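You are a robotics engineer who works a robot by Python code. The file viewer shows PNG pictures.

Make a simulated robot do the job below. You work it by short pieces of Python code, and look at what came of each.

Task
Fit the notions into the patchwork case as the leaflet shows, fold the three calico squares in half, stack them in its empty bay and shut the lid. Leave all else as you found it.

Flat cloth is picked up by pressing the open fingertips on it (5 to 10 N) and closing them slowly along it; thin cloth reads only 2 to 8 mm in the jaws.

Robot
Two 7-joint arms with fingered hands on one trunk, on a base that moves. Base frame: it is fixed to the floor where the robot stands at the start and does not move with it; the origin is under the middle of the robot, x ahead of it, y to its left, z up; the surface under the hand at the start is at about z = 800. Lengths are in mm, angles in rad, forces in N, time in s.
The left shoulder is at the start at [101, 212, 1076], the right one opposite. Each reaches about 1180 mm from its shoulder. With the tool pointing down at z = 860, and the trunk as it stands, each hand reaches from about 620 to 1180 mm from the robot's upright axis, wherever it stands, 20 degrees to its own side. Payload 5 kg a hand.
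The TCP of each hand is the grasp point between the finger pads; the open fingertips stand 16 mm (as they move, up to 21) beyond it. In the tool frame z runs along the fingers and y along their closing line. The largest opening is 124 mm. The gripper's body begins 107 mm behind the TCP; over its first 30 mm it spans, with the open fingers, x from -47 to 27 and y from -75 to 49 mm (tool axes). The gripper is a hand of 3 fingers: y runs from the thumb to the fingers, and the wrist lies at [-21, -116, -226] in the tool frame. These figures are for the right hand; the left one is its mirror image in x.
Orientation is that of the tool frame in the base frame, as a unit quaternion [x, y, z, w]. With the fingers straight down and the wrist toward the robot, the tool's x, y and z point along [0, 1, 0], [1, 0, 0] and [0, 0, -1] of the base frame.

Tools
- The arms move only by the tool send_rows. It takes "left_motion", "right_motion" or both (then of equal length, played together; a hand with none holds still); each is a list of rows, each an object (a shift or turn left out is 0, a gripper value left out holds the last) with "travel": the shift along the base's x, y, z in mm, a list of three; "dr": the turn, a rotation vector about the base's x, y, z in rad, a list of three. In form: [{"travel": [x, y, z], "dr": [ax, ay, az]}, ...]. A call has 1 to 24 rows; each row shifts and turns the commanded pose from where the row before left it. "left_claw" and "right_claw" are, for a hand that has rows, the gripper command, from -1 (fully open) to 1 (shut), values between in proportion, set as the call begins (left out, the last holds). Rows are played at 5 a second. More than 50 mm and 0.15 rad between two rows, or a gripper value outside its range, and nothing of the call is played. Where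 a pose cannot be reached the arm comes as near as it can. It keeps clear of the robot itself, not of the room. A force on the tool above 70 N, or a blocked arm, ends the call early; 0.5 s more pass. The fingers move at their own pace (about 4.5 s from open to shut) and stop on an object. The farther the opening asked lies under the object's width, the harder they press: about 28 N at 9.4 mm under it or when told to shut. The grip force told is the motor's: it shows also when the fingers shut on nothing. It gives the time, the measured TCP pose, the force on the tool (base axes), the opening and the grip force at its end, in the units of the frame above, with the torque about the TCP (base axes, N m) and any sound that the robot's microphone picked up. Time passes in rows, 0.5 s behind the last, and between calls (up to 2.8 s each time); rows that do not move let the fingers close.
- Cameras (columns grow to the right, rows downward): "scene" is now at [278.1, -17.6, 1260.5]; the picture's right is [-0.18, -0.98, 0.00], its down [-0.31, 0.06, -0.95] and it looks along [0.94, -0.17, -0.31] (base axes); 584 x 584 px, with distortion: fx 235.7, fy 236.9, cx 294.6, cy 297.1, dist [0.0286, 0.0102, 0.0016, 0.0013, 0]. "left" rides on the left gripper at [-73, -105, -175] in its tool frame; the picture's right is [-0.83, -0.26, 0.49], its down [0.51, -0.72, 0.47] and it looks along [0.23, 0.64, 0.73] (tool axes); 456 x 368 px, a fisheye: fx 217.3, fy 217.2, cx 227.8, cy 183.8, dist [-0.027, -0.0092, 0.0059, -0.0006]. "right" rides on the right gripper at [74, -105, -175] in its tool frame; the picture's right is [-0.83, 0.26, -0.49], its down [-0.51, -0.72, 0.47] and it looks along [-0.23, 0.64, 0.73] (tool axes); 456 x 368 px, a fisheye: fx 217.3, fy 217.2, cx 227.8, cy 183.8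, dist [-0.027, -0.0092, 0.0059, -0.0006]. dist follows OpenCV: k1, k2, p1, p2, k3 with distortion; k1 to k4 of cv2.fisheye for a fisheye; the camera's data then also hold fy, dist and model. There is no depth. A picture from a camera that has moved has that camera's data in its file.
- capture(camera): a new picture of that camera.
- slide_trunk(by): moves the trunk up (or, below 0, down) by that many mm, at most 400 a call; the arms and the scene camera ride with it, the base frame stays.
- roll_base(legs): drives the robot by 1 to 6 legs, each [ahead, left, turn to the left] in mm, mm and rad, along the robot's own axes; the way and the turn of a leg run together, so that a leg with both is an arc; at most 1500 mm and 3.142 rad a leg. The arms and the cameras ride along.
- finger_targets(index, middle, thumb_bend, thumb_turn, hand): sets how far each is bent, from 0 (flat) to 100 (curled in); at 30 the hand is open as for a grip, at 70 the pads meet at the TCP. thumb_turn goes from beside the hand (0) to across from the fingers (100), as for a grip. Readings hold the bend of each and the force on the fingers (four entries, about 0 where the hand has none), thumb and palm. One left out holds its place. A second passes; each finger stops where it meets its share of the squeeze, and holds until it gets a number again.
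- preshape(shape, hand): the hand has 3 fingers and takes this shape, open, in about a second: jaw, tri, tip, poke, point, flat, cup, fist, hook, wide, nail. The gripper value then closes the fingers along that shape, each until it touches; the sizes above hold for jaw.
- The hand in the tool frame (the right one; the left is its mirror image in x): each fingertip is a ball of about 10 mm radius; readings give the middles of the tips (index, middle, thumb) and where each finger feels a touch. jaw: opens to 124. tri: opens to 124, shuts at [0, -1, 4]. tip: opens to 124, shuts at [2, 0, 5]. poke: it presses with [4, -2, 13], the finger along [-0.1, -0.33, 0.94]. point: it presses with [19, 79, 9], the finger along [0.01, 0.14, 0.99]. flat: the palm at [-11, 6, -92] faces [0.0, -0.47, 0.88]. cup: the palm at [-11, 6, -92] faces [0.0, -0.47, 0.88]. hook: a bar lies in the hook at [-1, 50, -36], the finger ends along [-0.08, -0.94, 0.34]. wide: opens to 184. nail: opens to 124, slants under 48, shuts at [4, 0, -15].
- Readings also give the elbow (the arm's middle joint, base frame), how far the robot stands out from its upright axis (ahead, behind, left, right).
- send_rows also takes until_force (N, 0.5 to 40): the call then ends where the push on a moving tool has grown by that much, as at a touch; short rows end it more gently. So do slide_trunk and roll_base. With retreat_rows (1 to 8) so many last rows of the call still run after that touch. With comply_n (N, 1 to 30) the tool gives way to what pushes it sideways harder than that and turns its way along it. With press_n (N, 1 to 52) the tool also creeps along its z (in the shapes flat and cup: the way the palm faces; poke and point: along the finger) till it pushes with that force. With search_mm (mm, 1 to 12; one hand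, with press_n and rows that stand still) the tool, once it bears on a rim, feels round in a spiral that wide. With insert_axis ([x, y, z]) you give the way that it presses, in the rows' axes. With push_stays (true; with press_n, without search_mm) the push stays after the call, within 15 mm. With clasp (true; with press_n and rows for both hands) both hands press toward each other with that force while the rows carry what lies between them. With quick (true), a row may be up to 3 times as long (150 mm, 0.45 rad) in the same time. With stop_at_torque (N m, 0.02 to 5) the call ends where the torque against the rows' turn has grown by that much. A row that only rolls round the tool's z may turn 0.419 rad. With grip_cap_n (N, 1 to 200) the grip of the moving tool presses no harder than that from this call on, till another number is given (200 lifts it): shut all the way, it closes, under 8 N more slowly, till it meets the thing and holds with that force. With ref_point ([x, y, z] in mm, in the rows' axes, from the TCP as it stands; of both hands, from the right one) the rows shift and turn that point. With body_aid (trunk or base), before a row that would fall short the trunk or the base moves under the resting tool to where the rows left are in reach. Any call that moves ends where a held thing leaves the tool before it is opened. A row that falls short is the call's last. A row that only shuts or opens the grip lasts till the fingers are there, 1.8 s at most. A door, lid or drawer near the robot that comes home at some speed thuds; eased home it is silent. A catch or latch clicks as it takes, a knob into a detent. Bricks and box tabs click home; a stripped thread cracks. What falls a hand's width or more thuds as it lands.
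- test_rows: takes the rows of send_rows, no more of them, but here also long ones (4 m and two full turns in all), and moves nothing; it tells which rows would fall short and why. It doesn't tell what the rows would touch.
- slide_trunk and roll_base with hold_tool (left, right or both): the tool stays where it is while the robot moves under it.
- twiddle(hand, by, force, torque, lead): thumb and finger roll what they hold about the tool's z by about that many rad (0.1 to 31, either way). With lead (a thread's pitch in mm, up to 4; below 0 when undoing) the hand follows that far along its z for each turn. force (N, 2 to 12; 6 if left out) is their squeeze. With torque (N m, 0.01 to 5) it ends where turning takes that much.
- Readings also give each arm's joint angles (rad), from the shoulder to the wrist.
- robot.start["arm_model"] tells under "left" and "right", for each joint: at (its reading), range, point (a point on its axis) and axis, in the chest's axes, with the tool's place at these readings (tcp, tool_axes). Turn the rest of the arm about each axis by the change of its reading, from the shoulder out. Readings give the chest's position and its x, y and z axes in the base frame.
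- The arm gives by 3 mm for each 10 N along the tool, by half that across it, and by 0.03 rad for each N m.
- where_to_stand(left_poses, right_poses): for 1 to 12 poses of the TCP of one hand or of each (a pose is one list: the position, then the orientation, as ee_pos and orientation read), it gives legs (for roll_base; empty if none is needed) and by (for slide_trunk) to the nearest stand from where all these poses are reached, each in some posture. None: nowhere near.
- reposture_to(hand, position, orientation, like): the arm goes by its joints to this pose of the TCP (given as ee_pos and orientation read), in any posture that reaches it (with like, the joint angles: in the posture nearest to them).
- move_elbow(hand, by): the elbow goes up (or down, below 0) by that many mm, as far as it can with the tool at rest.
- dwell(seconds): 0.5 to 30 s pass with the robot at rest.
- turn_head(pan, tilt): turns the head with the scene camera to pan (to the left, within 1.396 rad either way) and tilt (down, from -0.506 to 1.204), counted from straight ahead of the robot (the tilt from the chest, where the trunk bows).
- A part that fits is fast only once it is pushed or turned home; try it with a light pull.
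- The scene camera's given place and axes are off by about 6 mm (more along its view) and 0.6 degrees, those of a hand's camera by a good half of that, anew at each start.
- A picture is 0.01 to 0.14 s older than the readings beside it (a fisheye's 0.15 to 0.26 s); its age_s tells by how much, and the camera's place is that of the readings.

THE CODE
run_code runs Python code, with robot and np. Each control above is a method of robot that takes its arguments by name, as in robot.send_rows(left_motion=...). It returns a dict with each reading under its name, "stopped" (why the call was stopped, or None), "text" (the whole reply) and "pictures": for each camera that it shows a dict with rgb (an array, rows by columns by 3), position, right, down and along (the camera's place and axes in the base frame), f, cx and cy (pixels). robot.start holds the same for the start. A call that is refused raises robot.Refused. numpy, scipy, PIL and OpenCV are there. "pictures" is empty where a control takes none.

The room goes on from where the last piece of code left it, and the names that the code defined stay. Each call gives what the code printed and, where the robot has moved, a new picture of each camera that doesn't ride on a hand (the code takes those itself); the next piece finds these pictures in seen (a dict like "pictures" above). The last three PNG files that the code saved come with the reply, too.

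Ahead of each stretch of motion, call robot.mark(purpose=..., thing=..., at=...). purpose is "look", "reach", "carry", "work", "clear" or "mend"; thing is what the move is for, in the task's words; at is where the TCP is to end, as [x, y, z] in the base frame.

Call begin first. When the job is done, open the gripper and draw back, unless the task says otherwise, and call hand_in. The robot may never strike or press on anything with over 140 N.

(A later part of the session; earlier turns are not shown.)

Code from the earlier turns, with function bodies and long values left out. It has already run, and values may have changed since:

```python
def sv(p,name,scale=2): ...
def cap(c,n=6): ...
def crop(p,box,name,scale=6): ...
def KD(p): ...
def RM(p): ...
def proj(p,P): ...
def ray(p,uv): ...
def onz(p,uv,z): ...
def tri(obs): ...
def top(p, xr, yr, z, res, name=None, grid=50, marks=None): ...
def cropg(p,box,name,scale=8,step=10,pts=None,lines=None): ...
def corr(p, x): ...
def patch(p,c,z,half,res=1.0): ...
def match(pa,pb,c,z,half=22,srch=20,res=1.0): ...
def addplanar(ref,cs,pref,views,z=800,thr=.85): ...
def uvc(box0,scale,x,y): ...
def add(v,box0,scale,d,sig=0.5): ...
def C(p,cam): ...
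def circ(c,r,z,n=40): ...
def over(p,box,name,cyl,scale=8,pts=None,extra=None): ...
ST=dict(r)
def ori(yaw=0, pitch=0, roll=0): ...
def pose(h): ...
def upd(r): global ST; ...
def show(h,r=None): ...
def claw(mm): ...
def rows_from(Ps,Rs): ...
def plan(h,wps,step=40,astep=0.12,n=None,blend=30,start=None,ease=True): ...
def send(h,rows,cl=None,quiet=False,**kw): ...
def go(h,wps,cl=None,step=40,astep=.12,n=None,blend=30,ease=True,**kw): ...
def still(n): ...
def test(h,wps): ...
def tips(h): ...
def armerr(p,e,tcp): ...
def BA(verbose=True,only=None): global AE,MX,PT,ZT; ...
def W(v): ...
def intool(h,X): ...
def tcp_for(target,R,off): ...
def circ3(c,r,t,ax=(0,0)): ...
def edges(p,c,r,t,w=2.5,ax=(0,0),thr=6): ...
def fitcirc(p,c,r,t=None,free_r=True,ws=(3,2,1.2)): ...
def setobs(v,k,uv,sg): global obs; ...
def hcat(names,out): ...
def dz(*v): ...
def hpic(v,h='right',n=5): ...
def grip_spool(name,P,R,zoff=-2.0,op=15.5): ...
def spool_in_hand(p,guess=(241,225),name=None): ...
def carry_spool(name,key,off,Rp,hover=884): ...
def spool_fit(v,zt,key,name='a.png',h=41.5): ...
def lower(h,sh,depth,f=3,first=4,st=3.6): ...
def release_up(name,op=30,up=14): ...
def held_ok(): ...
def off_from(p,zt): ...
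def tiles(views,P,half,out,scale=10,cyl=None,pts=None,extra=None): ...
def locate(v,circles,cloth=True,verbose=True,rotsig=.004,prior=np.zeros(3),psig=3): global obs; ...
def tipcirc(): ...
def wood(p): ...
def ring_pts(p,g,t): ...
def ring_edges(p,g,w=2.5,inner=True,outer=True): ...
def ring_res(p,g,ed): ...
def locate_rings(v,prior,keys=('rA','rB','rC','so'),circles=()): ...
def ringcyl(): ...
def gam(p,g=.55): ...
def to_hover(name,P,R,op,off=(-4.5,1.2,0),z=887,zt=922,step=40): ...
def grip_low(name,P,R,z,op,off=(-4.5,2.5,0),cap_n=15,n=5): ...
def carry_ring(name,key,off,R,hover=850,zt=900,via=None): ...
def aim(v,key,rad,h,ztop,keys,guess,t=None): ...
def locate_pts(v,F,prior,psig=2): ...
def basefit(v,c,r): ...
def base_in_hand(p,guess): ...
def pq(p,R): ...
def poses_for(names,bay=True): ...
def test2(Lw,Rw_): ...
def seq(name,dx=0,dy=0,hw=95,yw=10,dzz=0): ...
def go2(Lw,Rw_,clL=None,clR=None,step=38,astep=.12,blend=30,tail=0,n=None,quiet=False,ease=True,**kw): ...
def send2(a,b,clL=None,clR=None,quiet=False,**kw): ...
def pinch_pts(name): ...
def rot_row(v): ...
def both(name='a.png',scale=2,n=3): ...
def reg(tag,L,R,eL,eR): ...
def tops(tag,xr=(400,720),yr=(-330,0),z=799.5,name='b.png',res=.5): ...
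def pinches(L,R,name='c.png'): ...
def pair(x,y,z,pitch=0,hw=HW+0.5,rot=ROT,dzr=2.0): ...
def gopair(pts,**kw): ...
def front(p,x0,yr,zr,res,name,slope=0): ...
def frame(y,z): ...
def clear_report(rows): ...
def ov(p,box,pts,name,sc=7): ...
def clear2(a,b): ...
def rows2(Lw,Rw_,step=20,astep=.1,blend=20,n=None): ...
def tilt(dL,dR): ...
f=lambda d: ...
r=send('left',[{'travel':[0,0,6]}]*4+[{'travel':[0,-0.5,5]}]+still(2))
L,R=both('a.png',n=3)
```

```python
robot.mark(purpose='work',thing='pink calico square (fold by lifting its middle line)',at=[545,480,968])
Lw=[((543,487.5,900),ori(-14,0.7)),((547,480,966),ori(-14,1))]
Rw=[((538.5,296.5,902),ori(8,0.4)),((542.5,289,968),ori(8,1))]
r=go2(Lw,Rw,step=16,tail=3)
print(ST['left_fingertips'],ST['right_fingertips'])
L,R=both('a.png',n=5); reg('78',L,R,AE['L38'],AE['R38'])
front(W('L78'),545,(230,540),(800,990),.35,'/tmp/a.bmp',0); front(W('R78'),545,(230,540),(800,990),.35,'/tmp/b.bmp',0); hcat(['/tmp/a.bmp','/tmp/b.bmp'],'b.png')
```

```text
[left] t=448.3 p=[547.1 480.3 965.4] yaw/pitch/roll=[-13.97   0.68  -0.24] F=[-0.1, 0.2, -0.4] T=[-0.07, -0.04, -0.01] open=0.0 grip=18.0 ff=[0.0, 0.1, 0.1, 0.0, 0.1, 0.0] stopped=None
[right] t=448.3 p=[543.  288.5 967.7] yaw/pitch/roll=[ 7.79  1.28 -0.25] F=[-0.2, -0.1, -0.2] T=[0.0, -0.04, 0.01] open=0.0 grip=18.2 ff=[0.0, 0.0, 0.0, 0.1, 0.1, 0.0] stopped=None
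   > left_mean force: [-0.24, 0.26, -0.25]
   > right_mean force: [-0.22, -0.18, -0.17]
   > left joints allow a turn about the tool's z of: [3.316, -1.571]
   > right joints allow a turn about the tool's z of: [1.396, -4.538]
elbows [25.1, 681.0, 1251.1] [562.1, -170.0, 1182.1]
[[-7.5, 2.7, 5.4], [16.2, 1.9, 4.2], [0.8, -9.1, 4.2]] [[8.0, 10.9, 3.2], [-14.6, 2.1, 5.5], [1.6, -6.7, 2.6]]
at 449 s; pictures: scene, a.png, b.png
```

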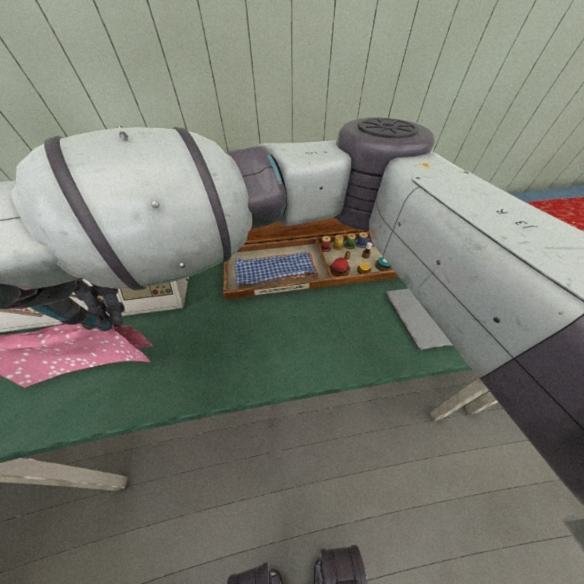

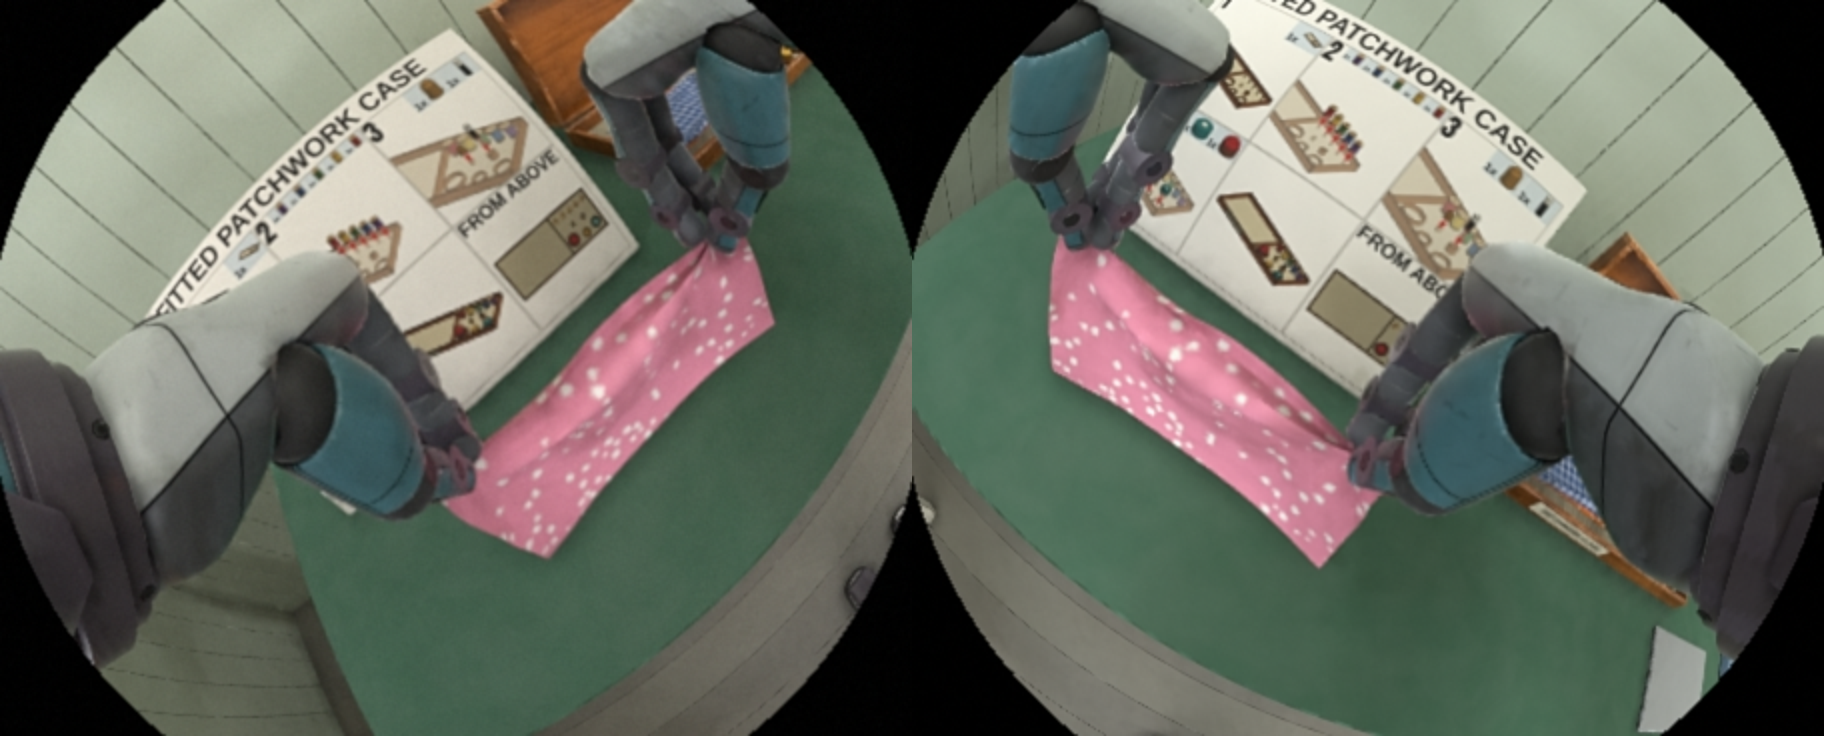

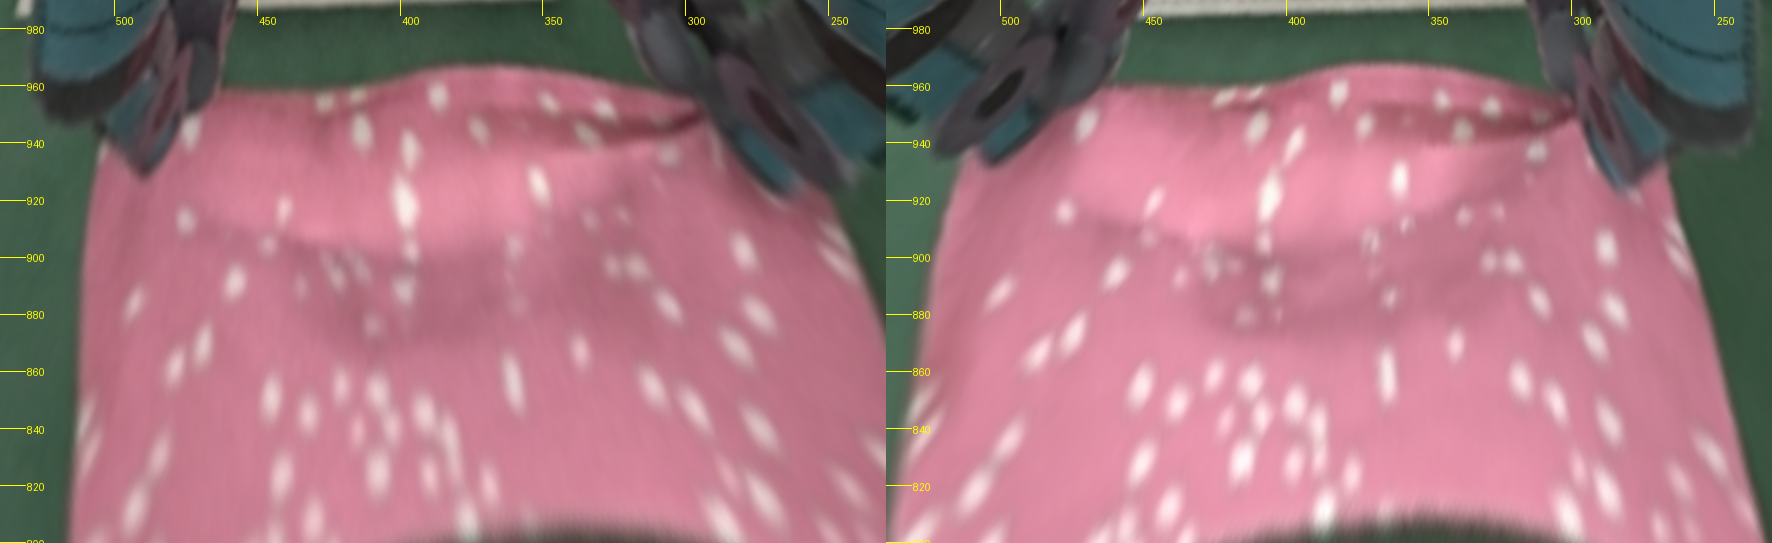

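```python
A=tri([(W('L78'),(274,279)),(W('R78'),(70.5,185.5))]); B=tri([(W('L78'),(386.5,161.5)),(W('R78'),(203.5,284))]); print(A,B)
pL,pR=np.array(pose('left')[0]),np.array(pose('right')[0]); print(A[0]-pL,B[0]-pR)
S=cap('scene',8); cropg(S,(0,290,180,410),'c.png',7); print(proj(C(S,'s'),A[0]),proj(C(S,'s'),B[0]))
cropg(L,(210,100,400,290),'/tmp/a.bmp',4); cropg(R,(55,100,245,295),'/tmp/b.bmp',4); hcat(['/tmp/a.bmp','/tmp/b.bmp'],'b.png')
```

```text
(array([515.46, 496.24, 825.75]), [array([-0.4, -0.5]), array([-0.4,  0.5])]) (array([512.63, 254.14, 854.18]), [array([0., 0.]), array([ 0. , -0.1])])
[ -31.64   15.94 -139.65] [ -30.37  -34.36 -113.52]
[ 22.83 385.56] [148.7  360.68]
at 449 s; pictures: c.png, b.png
```

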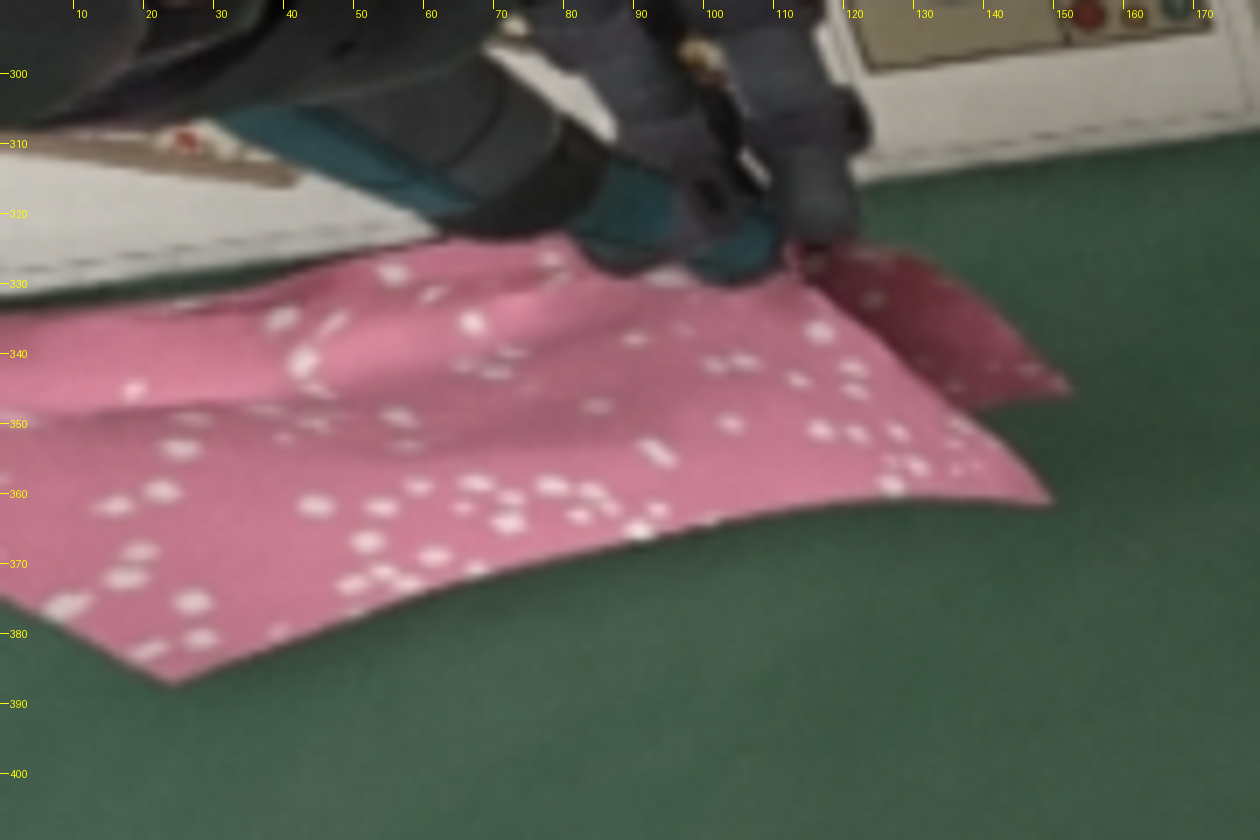

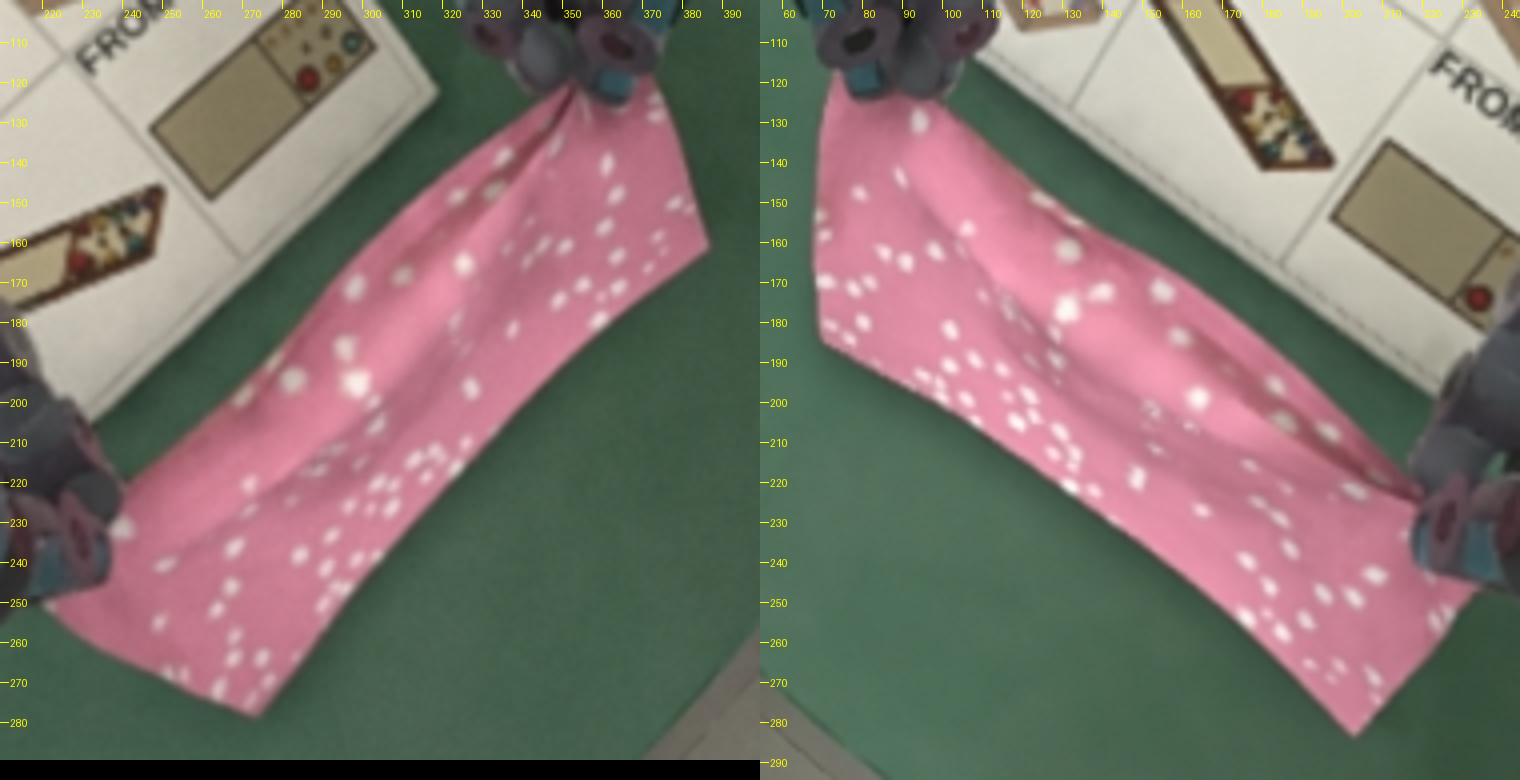

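```python
d=ray(C(S,'s'),(152.5,345.5)); o=np.array(C(S,'s')['position']); print('far right corner',o+d*(254-o[1])/d[1]-pR)
Lw=[((556,250,985),ori(-13,4)),((640,105,992),ori(-12,9)),((790,57,993),ori(-11.5,16)),((884,57,984),ori(-11.5,20))]
Rw=[((555,57,983),ori(9,4)),((643,-88.5,986),ori(10,9)),((796,-137,982),ori(10.5,16)),((891,-137,970),ori(10.5,20))]
# same path parameter for both hands: plan the left, and offset the right along it
a=plan('left',Lw,28,.1,None,70); n=len(a); print(n)
b=plan('right',Rw,28,.1,n,70); clear2(a,b)
print(robot.test_rows(left_motion=a[:24],right_motion=b[:24])['text'][:80]); print(test2(Lw,Rw)['text'][:50])
```

```text
far right corner [   3.95  -34.5  -111.03]
25
[(47, 0, 0, 192.0), (48, 0, 0, 192.3), (49, 0, 0, 192.7), (50, 0, 0, 193.0), (50, 0, 0, 193.3), (51, 0, 0, 193.7), (52, 0, 0, 194.0), (53, 0, 0, 194.3), (54, 0, 0, 194.5), (55, 0, 0, 194.6), (56, 0, 0, 194.6), (56, 0, 0, 194.6), (57, 0, 0, 194.7), (58, 0, 0, 194.6), (59, 0, 0, 194.5), (60, 0, 0, 194.4), (61, 0, 0, 194.3), (63, 0, 0, 194.3), (64, 0, 0, 194.3), (65, 0, 0, 194.4), (66, 0, 0, 194.4), (68, 0, 0, 194.5), (69, 0, 0, 194.6), (70, 0, 0, 194.6), (70, 0, 0, 194.6)]
every row is in reach
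left fingertips at the last pose, as now bent (base frame)
every row is in reach
every row is in reach
left fingertips at the last
at 449 s; pictures: scene
```

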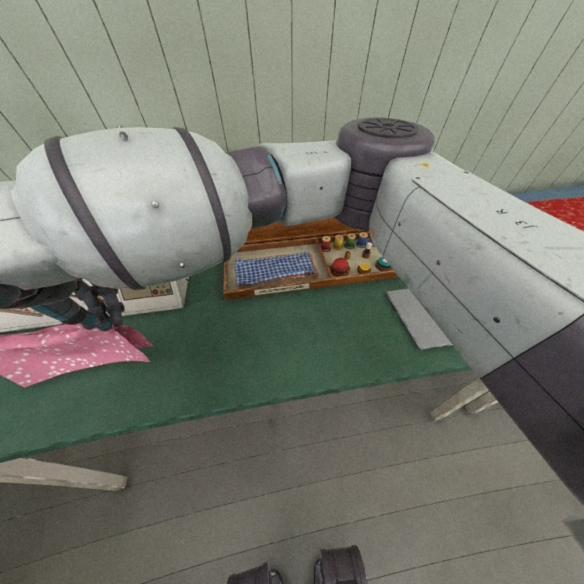

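```python
Rw=[((555,58,983),ori(9,4)),((643,-87,986),ori(10,9)),((796,-135.5,982),ori(10.5,16)),((891,-135.5,968),ori(10.5,20))]
a=plan('left',Lw,28,.1,24,70); b=plan('right',Rw,28,.1,24,70)
robot.mark(purpose='carry',thing='pink calico square',at=[884,57,984])
r=send2(a,b); r=send2(still(2),still(2),quiet=True)
print(ST['left_fingertips'],ST['right_fingertips'],ST['left_grip_force'],ST['right_grip_force'])
L,R=both('a.png',n=4); reg('79',L,R,AE['L45'],AE['R45'])
tops('79',(700,950),(-210,140),815,'b.png',res=.45)
S=cap('scene',4); front(C(S,'s'),890,(-200,130),(790,1000),.35,'c.png',-0.0)
```

```text
[left] t=455.3 p=[884.1  57.4 984.2] yaw/pitch/roll=[-11.84  20.12   0.29] F=[-0.2, 0.3, -0.3] T=[-0.07, -0.08, -0.03] open=0.0 grip=3.0 ff=[0.0, 0.1, 0.1, 0.0, 0.1, 0.0] stopped=None
[right] t=455.3 p=[ 890.3 -135.4  967.8] yaw/pitch/roll=[10.73 20.12 -0.09] F=[-0.2, -0.4, 0.0] T=[0.01, -0.02, 0.04] open=0.0 grip=17.8 ff=[0.0, 0.0, 0.0, 0.0, 0.1, 0.0] stopped=None
   > left joints allow a turn about the tool's z of: [3.665, -1.222]
   > right joints allow a turn about the tool's z of: [2.269, -3.491]
elbows [464.9, 457.9, 1013.1] [436.0, -537.0, 1147.8]
[[-8.2, 6.1, 4.6], [16.0, 4.2, 4.8], [1.3, -8.5, 3.1]] [[8.0, 10.9, 3.2], [-14.6, 2.1, 5.5], [1.6, -6.7, 2.6]] 2.8 18.1
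at 458 s; pictures: scene, a.png, b.png, c.png
```

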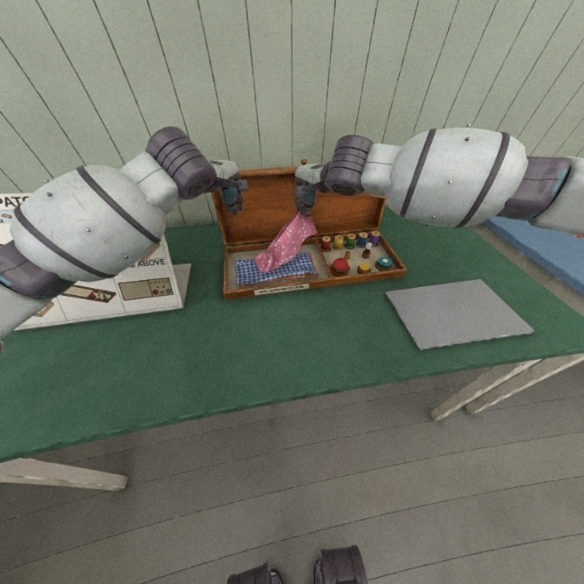

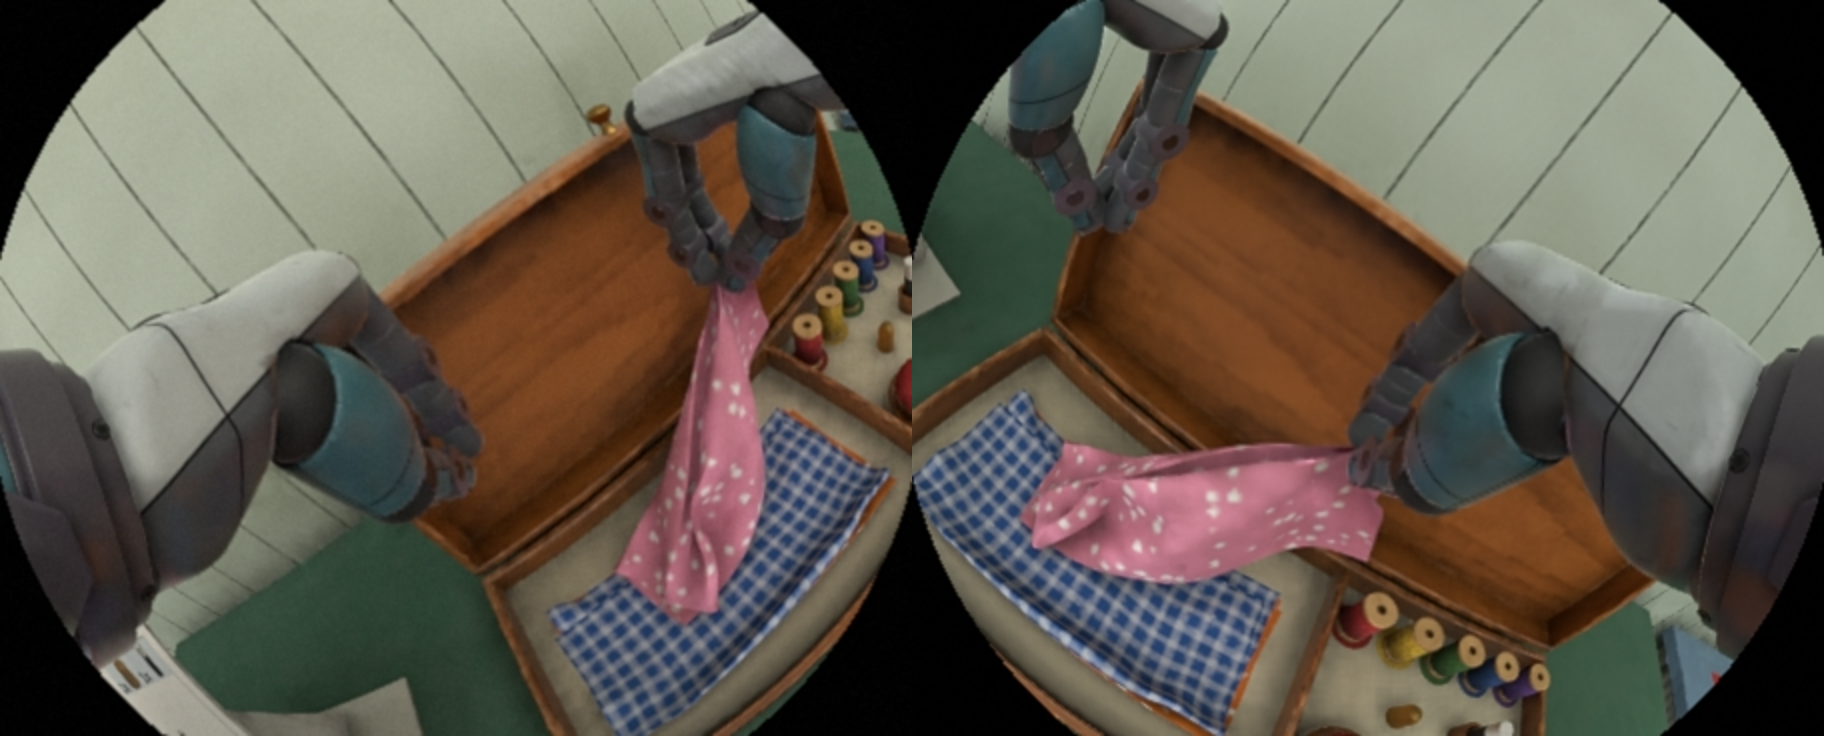

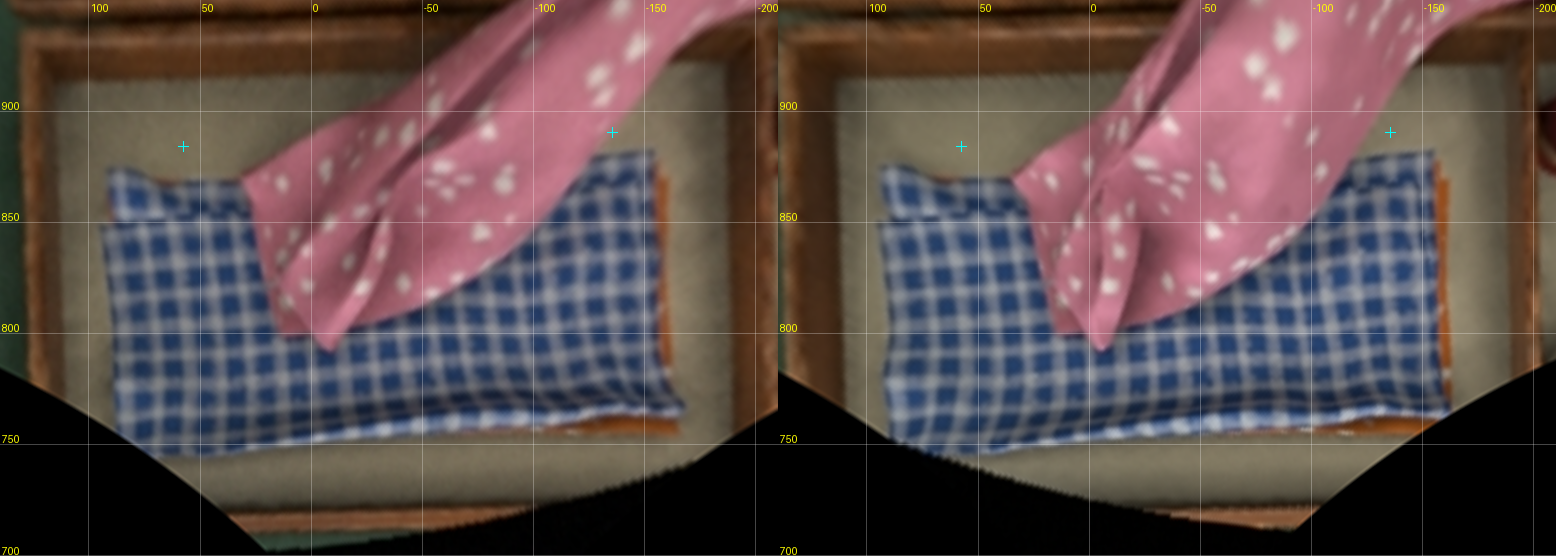

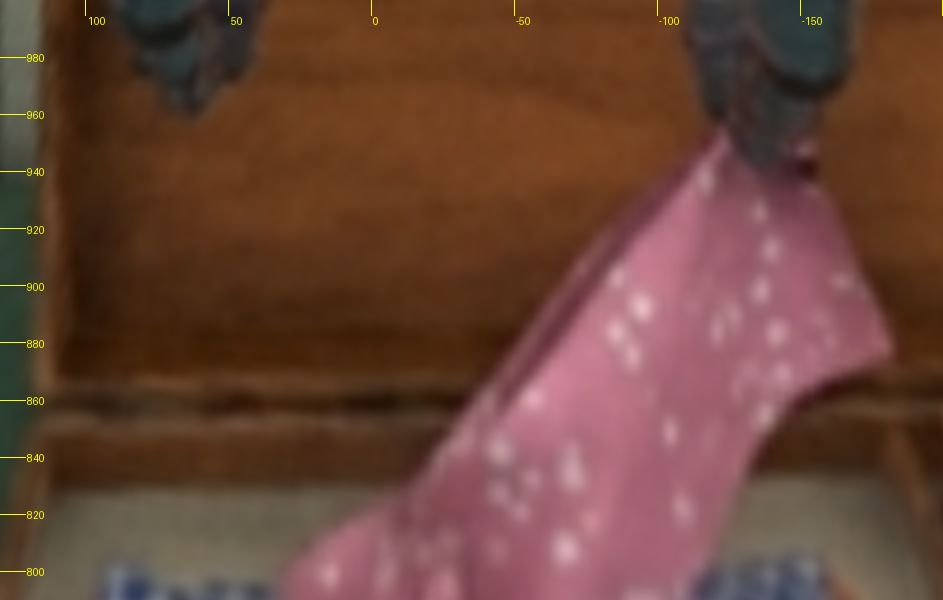

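```python
show('left'); show('right'); print(ST['left_elbow'],ST['right_elbow'],ST['left_joint angles'])
L,R=both('a.png',n=8); reg('79',L,R,AE['L45'],AE['R45'])
S=cap('scene',8)
cropg(L,(295,130,400,320),'/tmp/a.bmp',5); cropg(R,(45,205,245,305),'/tmp/b.bmp',5); hcat(['/tmp/a.bmp','/tmp/b.bmp'],'b.png')
cropg(S,(220,195,335,300),'c.png',9)
```

```text
[left] t=455.9 p=[884.   57.5 984.2] yaw/pitch/roll=[-11.84  20.12   0.29] F=[-0.3, 0.1, -0.2] T=[-0.04, -0.08, 0.0] open=0.0 grip=2.8 ff=[0.0, 0.0, 0.0, 0.0, 0.1, 0.0] stopped=None
[right] t=455.9 p=[ 890.3 -135.5  967.8] yaw/pitch/roll=[10.73 20.12 -0.09] F=[-0.1, -0.3, 0.1] T=[0.01, 0.0, 0.04] open=0.0 grip=18.1 ff=[0.0, 0.0, 0.1, 0.1, 0.0, 0.0] stopped=None
[464.9, 457.9, 1013.1] [436.0, -537.0, 1147.8] [1.691, 0.604, -1.012, 1.798, 0.546, -1.227, 0.829]
at 458 s; pictures: a.png, b.png, c.png
```

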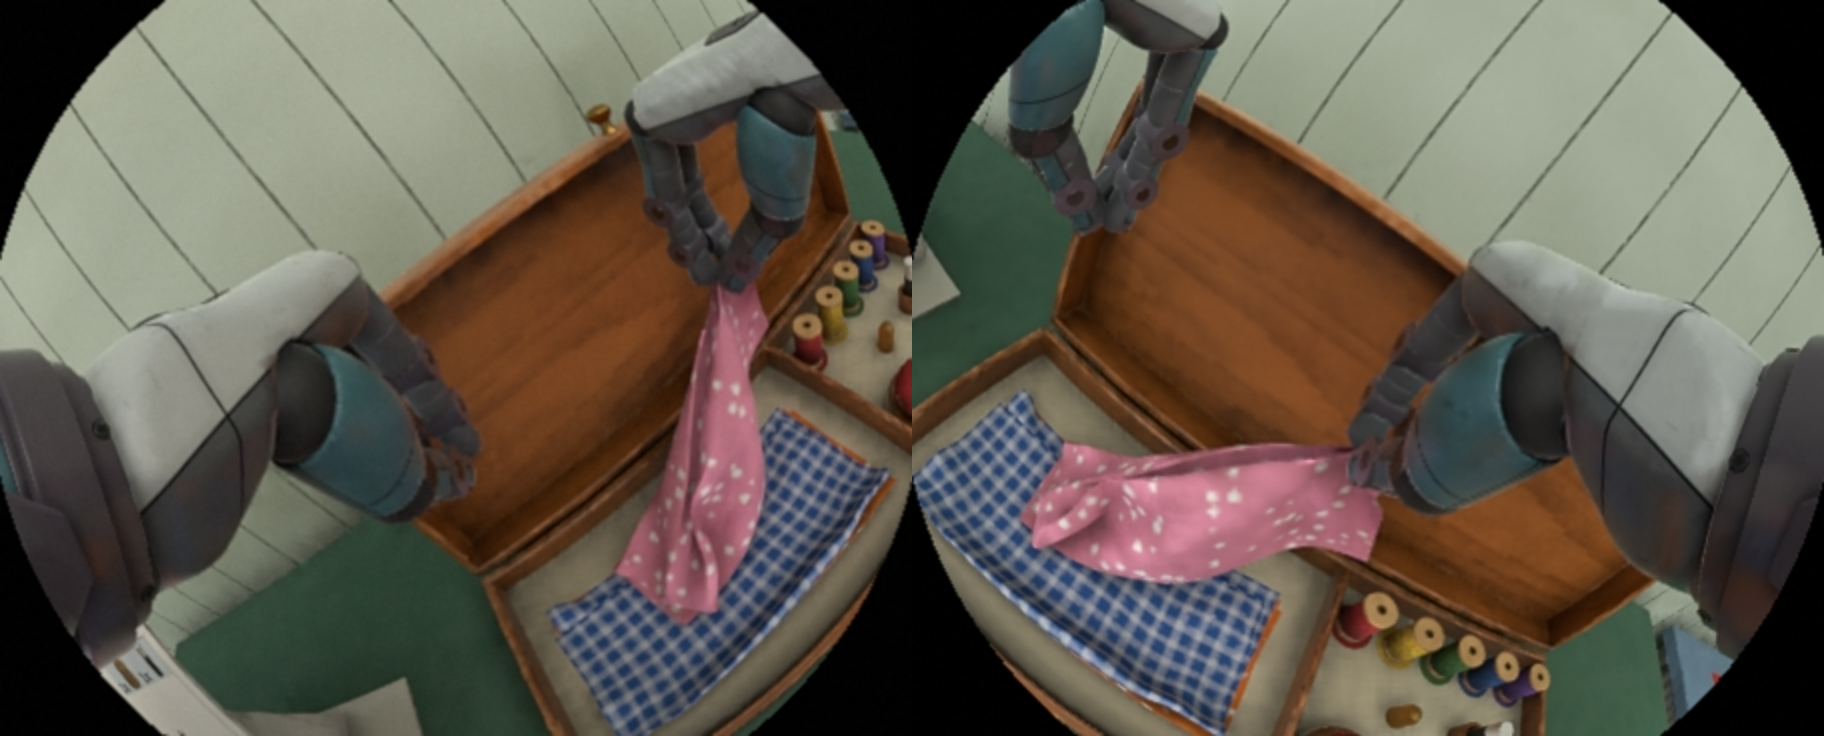

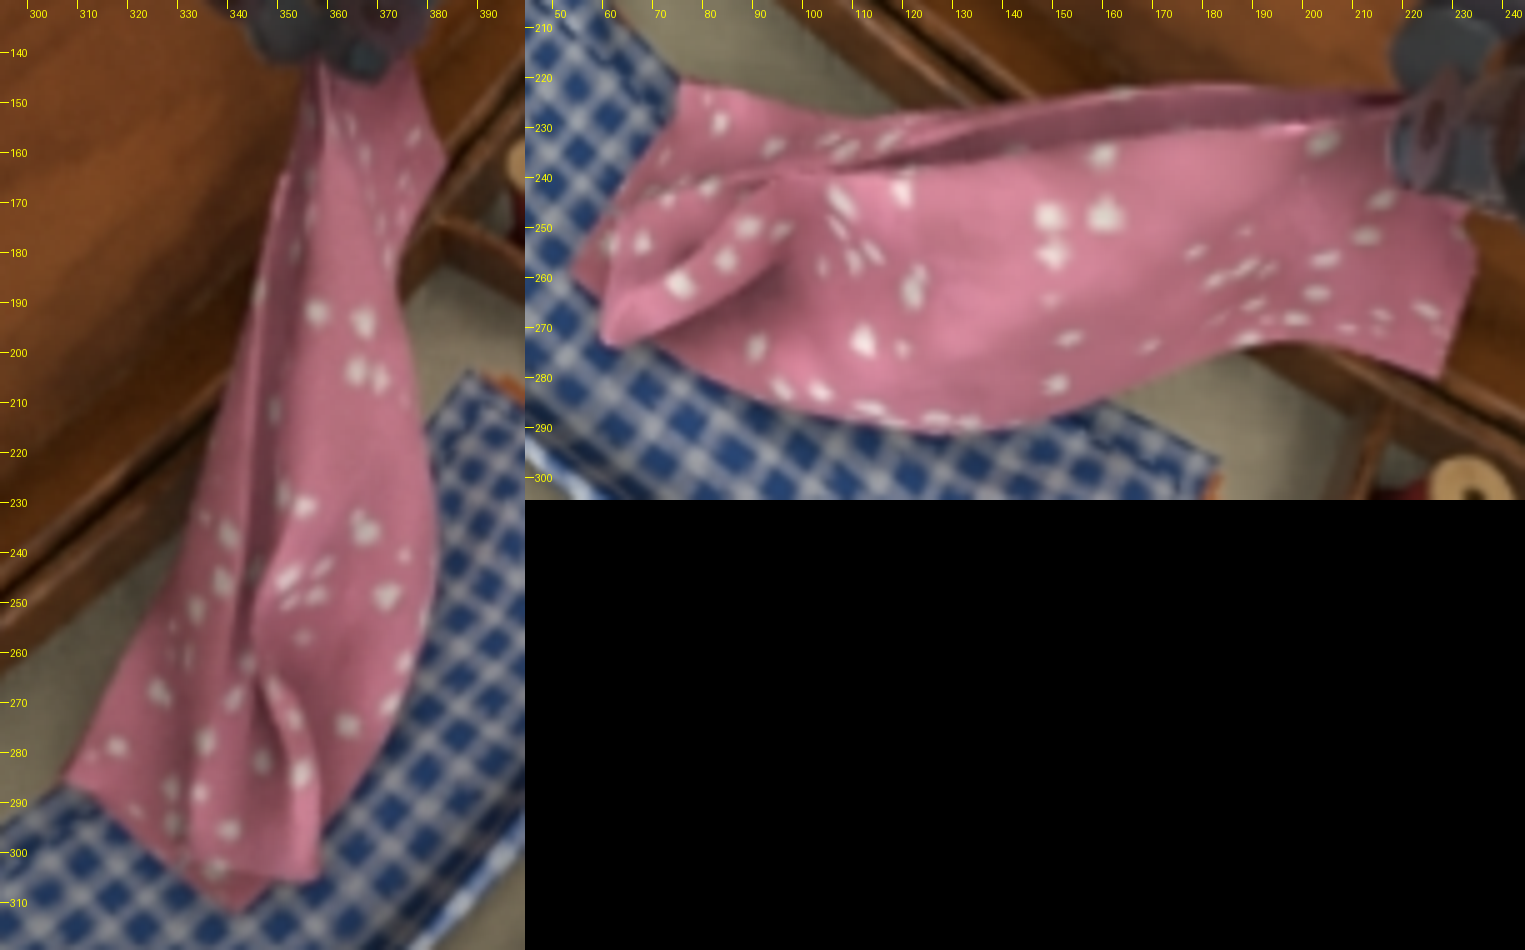

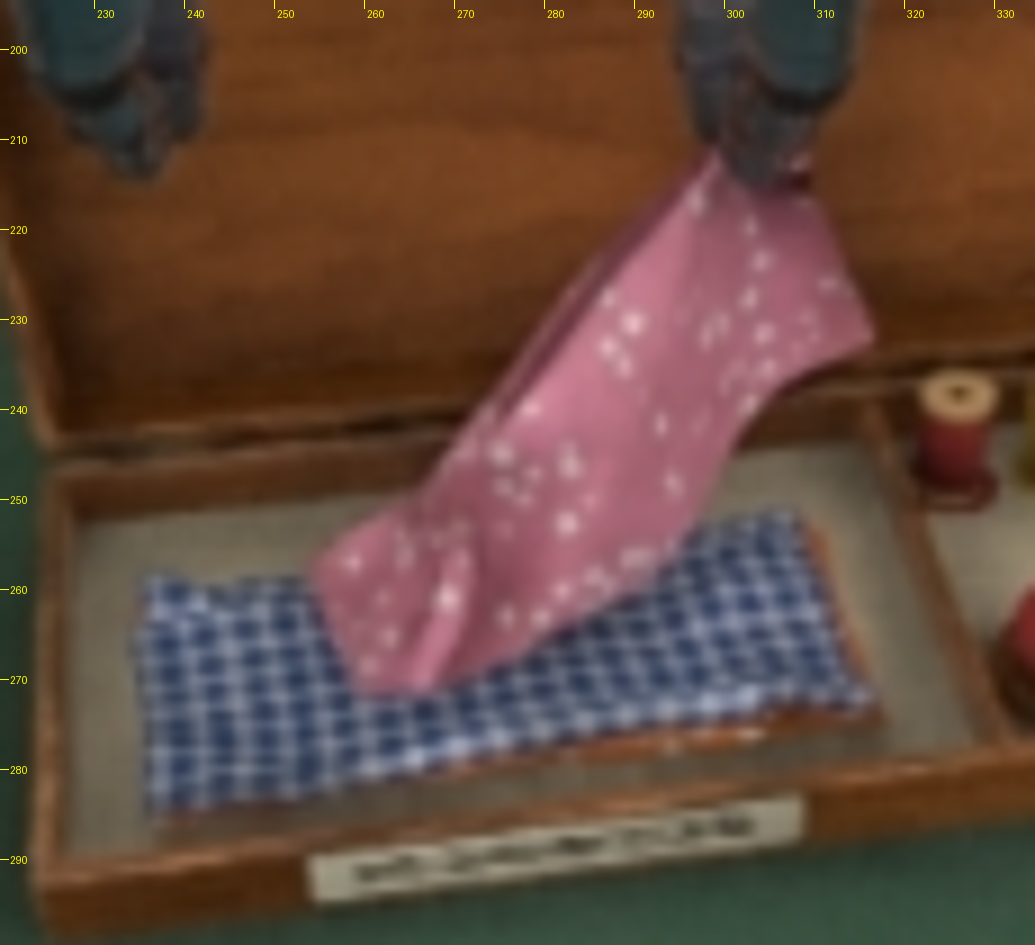

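```python
Lw=[((830,85,960),ori(-10,14,-15)),((790,90,935),ori(-8,8,-35))]
Rw=[((868,-105,1030),ori(10,15)),((835,-105,1110),ori(10,8))]
a,b=rows2(Lw,Rw,step=14,astep=.08,blend=30); print(len(a)); clear2(a,b)
t=robot.test_rows(left_motion=a,right_motion=b)['text']; print(t[:200])
if t.startswith('every row'):
    robot.mark(purpose='mend',thing='pink calico square (hang it free to regrip its crease)',at=[835,-105,1110])
    r=send2(a+still(5),b+still(5),clL=claw(44))
    L,R=both('a.png',n=5); reg('80',L,R,AE['L45'],AE['R45'])
    S=cap('scene',6); cropg(S,(220,130,350,300),'c.png',6)
```

```text
13
[(71, 0, 0, 192.8), (75, 0, 0, 192.0), (82, 0, 0, 192.4), (90, 0, 0, 194.4), (99, 0, 0, 198.2), (111, 0, 0, 204.0), (126, 0, 0, 211.6), (143, 0, 0, 220.9), (162, 0, 0, 231.1), (180, 0, 0, 241.7), (200, 0, 0, 253.2), (215, 0, 0, 262.2), (221, 0, 0, 265.8)]
every row is in reach
left fingertips at the last pose, as now bent (base frame): [[795.0, 79.0, 937.0], [797.0, 100.0, 923.0], [783.0, 90.0, 931.0]]
right fingertips at the last pose, as now bent (ba
[left] t=462.0 p=[790.1  89.6 935.3] yaw/pitch/roll=[ -7.86   8.03 -35.11] F=[-0.1, 0.2, -0.5] T=[-0.1, -0.07, 0.0] open=42.6 grip=0.0 ff=[0.0, 0.0, 0.0, 0.0, 0.0, 0.0] stopped=None
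[right] t=462.0 p=[ 834.8 -105.3 1110.4] yaw/pitch/roll=[9.99 7.92 0.2 ] F=[-0.3, -0.3, 0.0] T=[0.01, -0.04, 0.02] open=0.0 grip=17.9 ff=[0.0, 0.0, 0.0, 0.0, 0.0, 0.1] stopped=None
   > left_mean force: [-0.16, 0.15, -0.5]
   > right_mean force: [-0.23, -0.23, -0.1]
   > left joints allow a turn about the tool's z of: [3.491, -2.269]
   > right joints allow a turn about the tool's z of: [2.443, -3.491]
elbows [363.1, 544.2, 962.9] [450.9, -514.1, 1237.1]
at 463 s; pictures: scene, a.png, c.png
```

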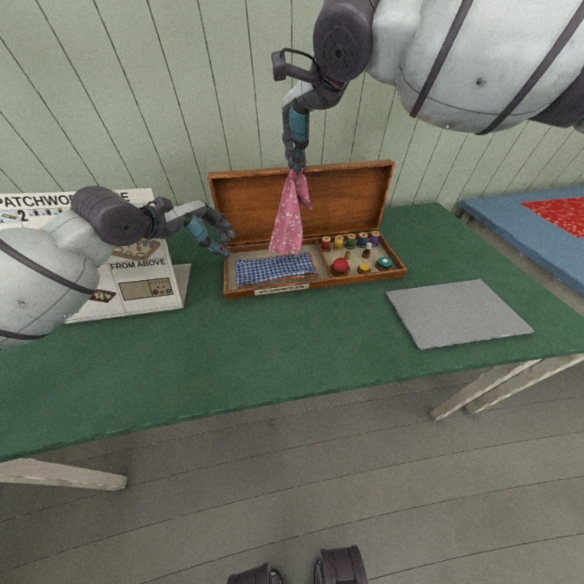

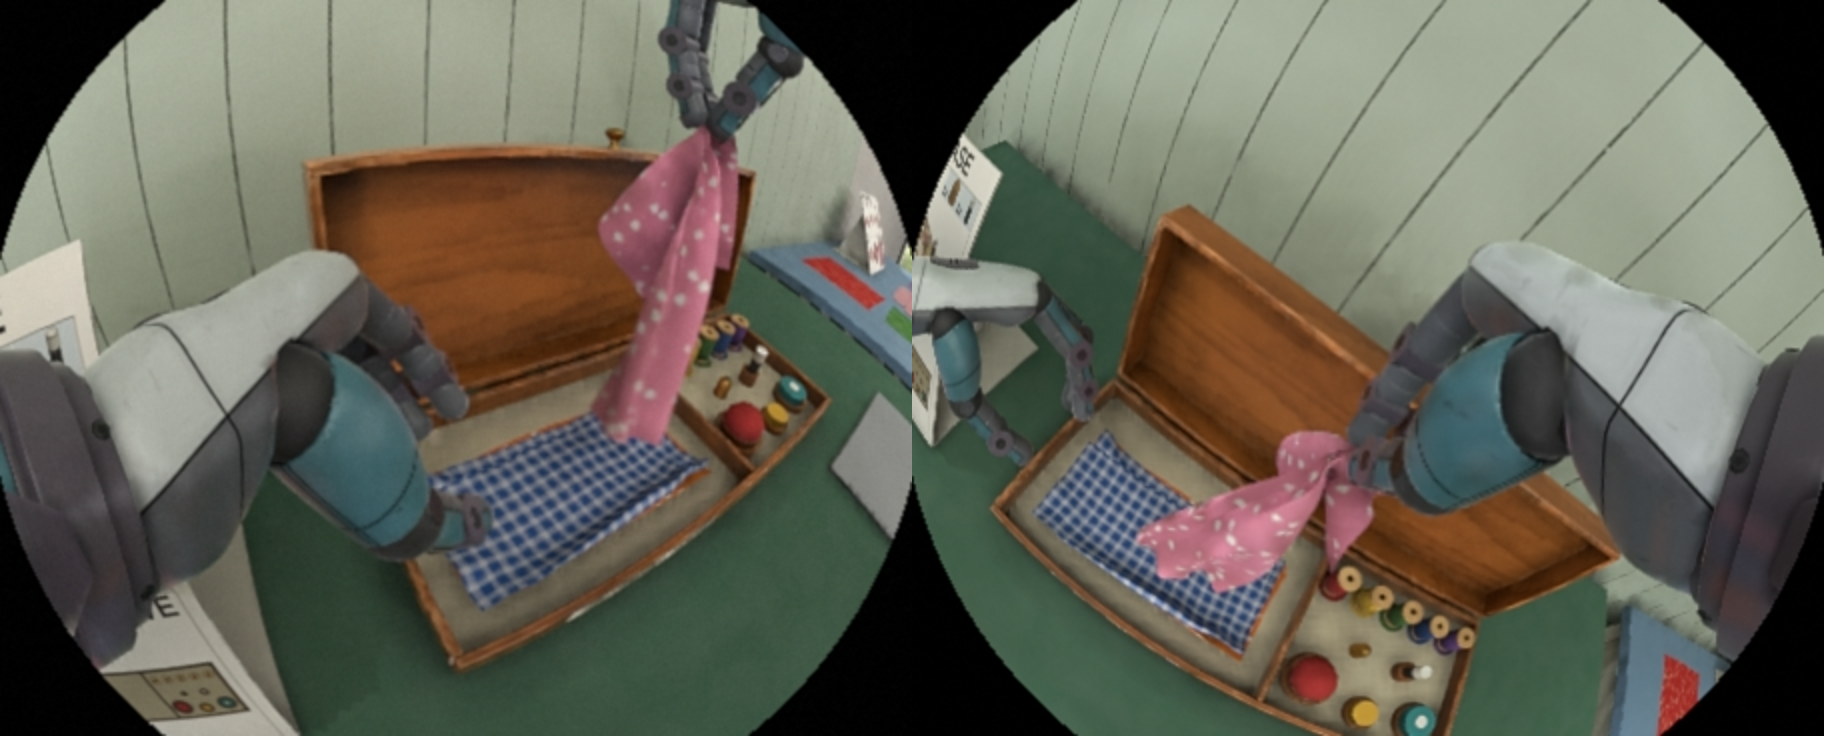

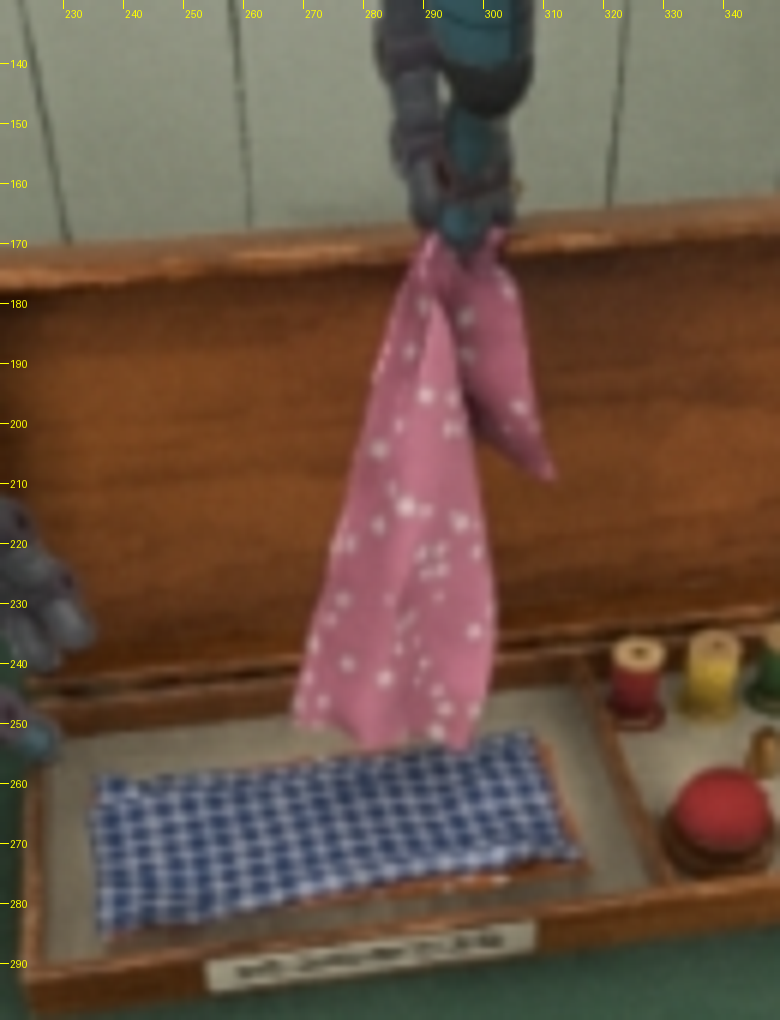

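```python
L,R=both('a.png',n=10); reg('80',L,R,AE['L45'],AE['R45'])
S=cap('scene',12)
cropg(L,(285,55,385,230),'a.png',7); cropg(R,(105,205,240,305),'b.png',8); cropg(S,(260,160,320,262),'c.png',12)
```

```text
at 463 s; pictures: a.png, b.png, c.png
```

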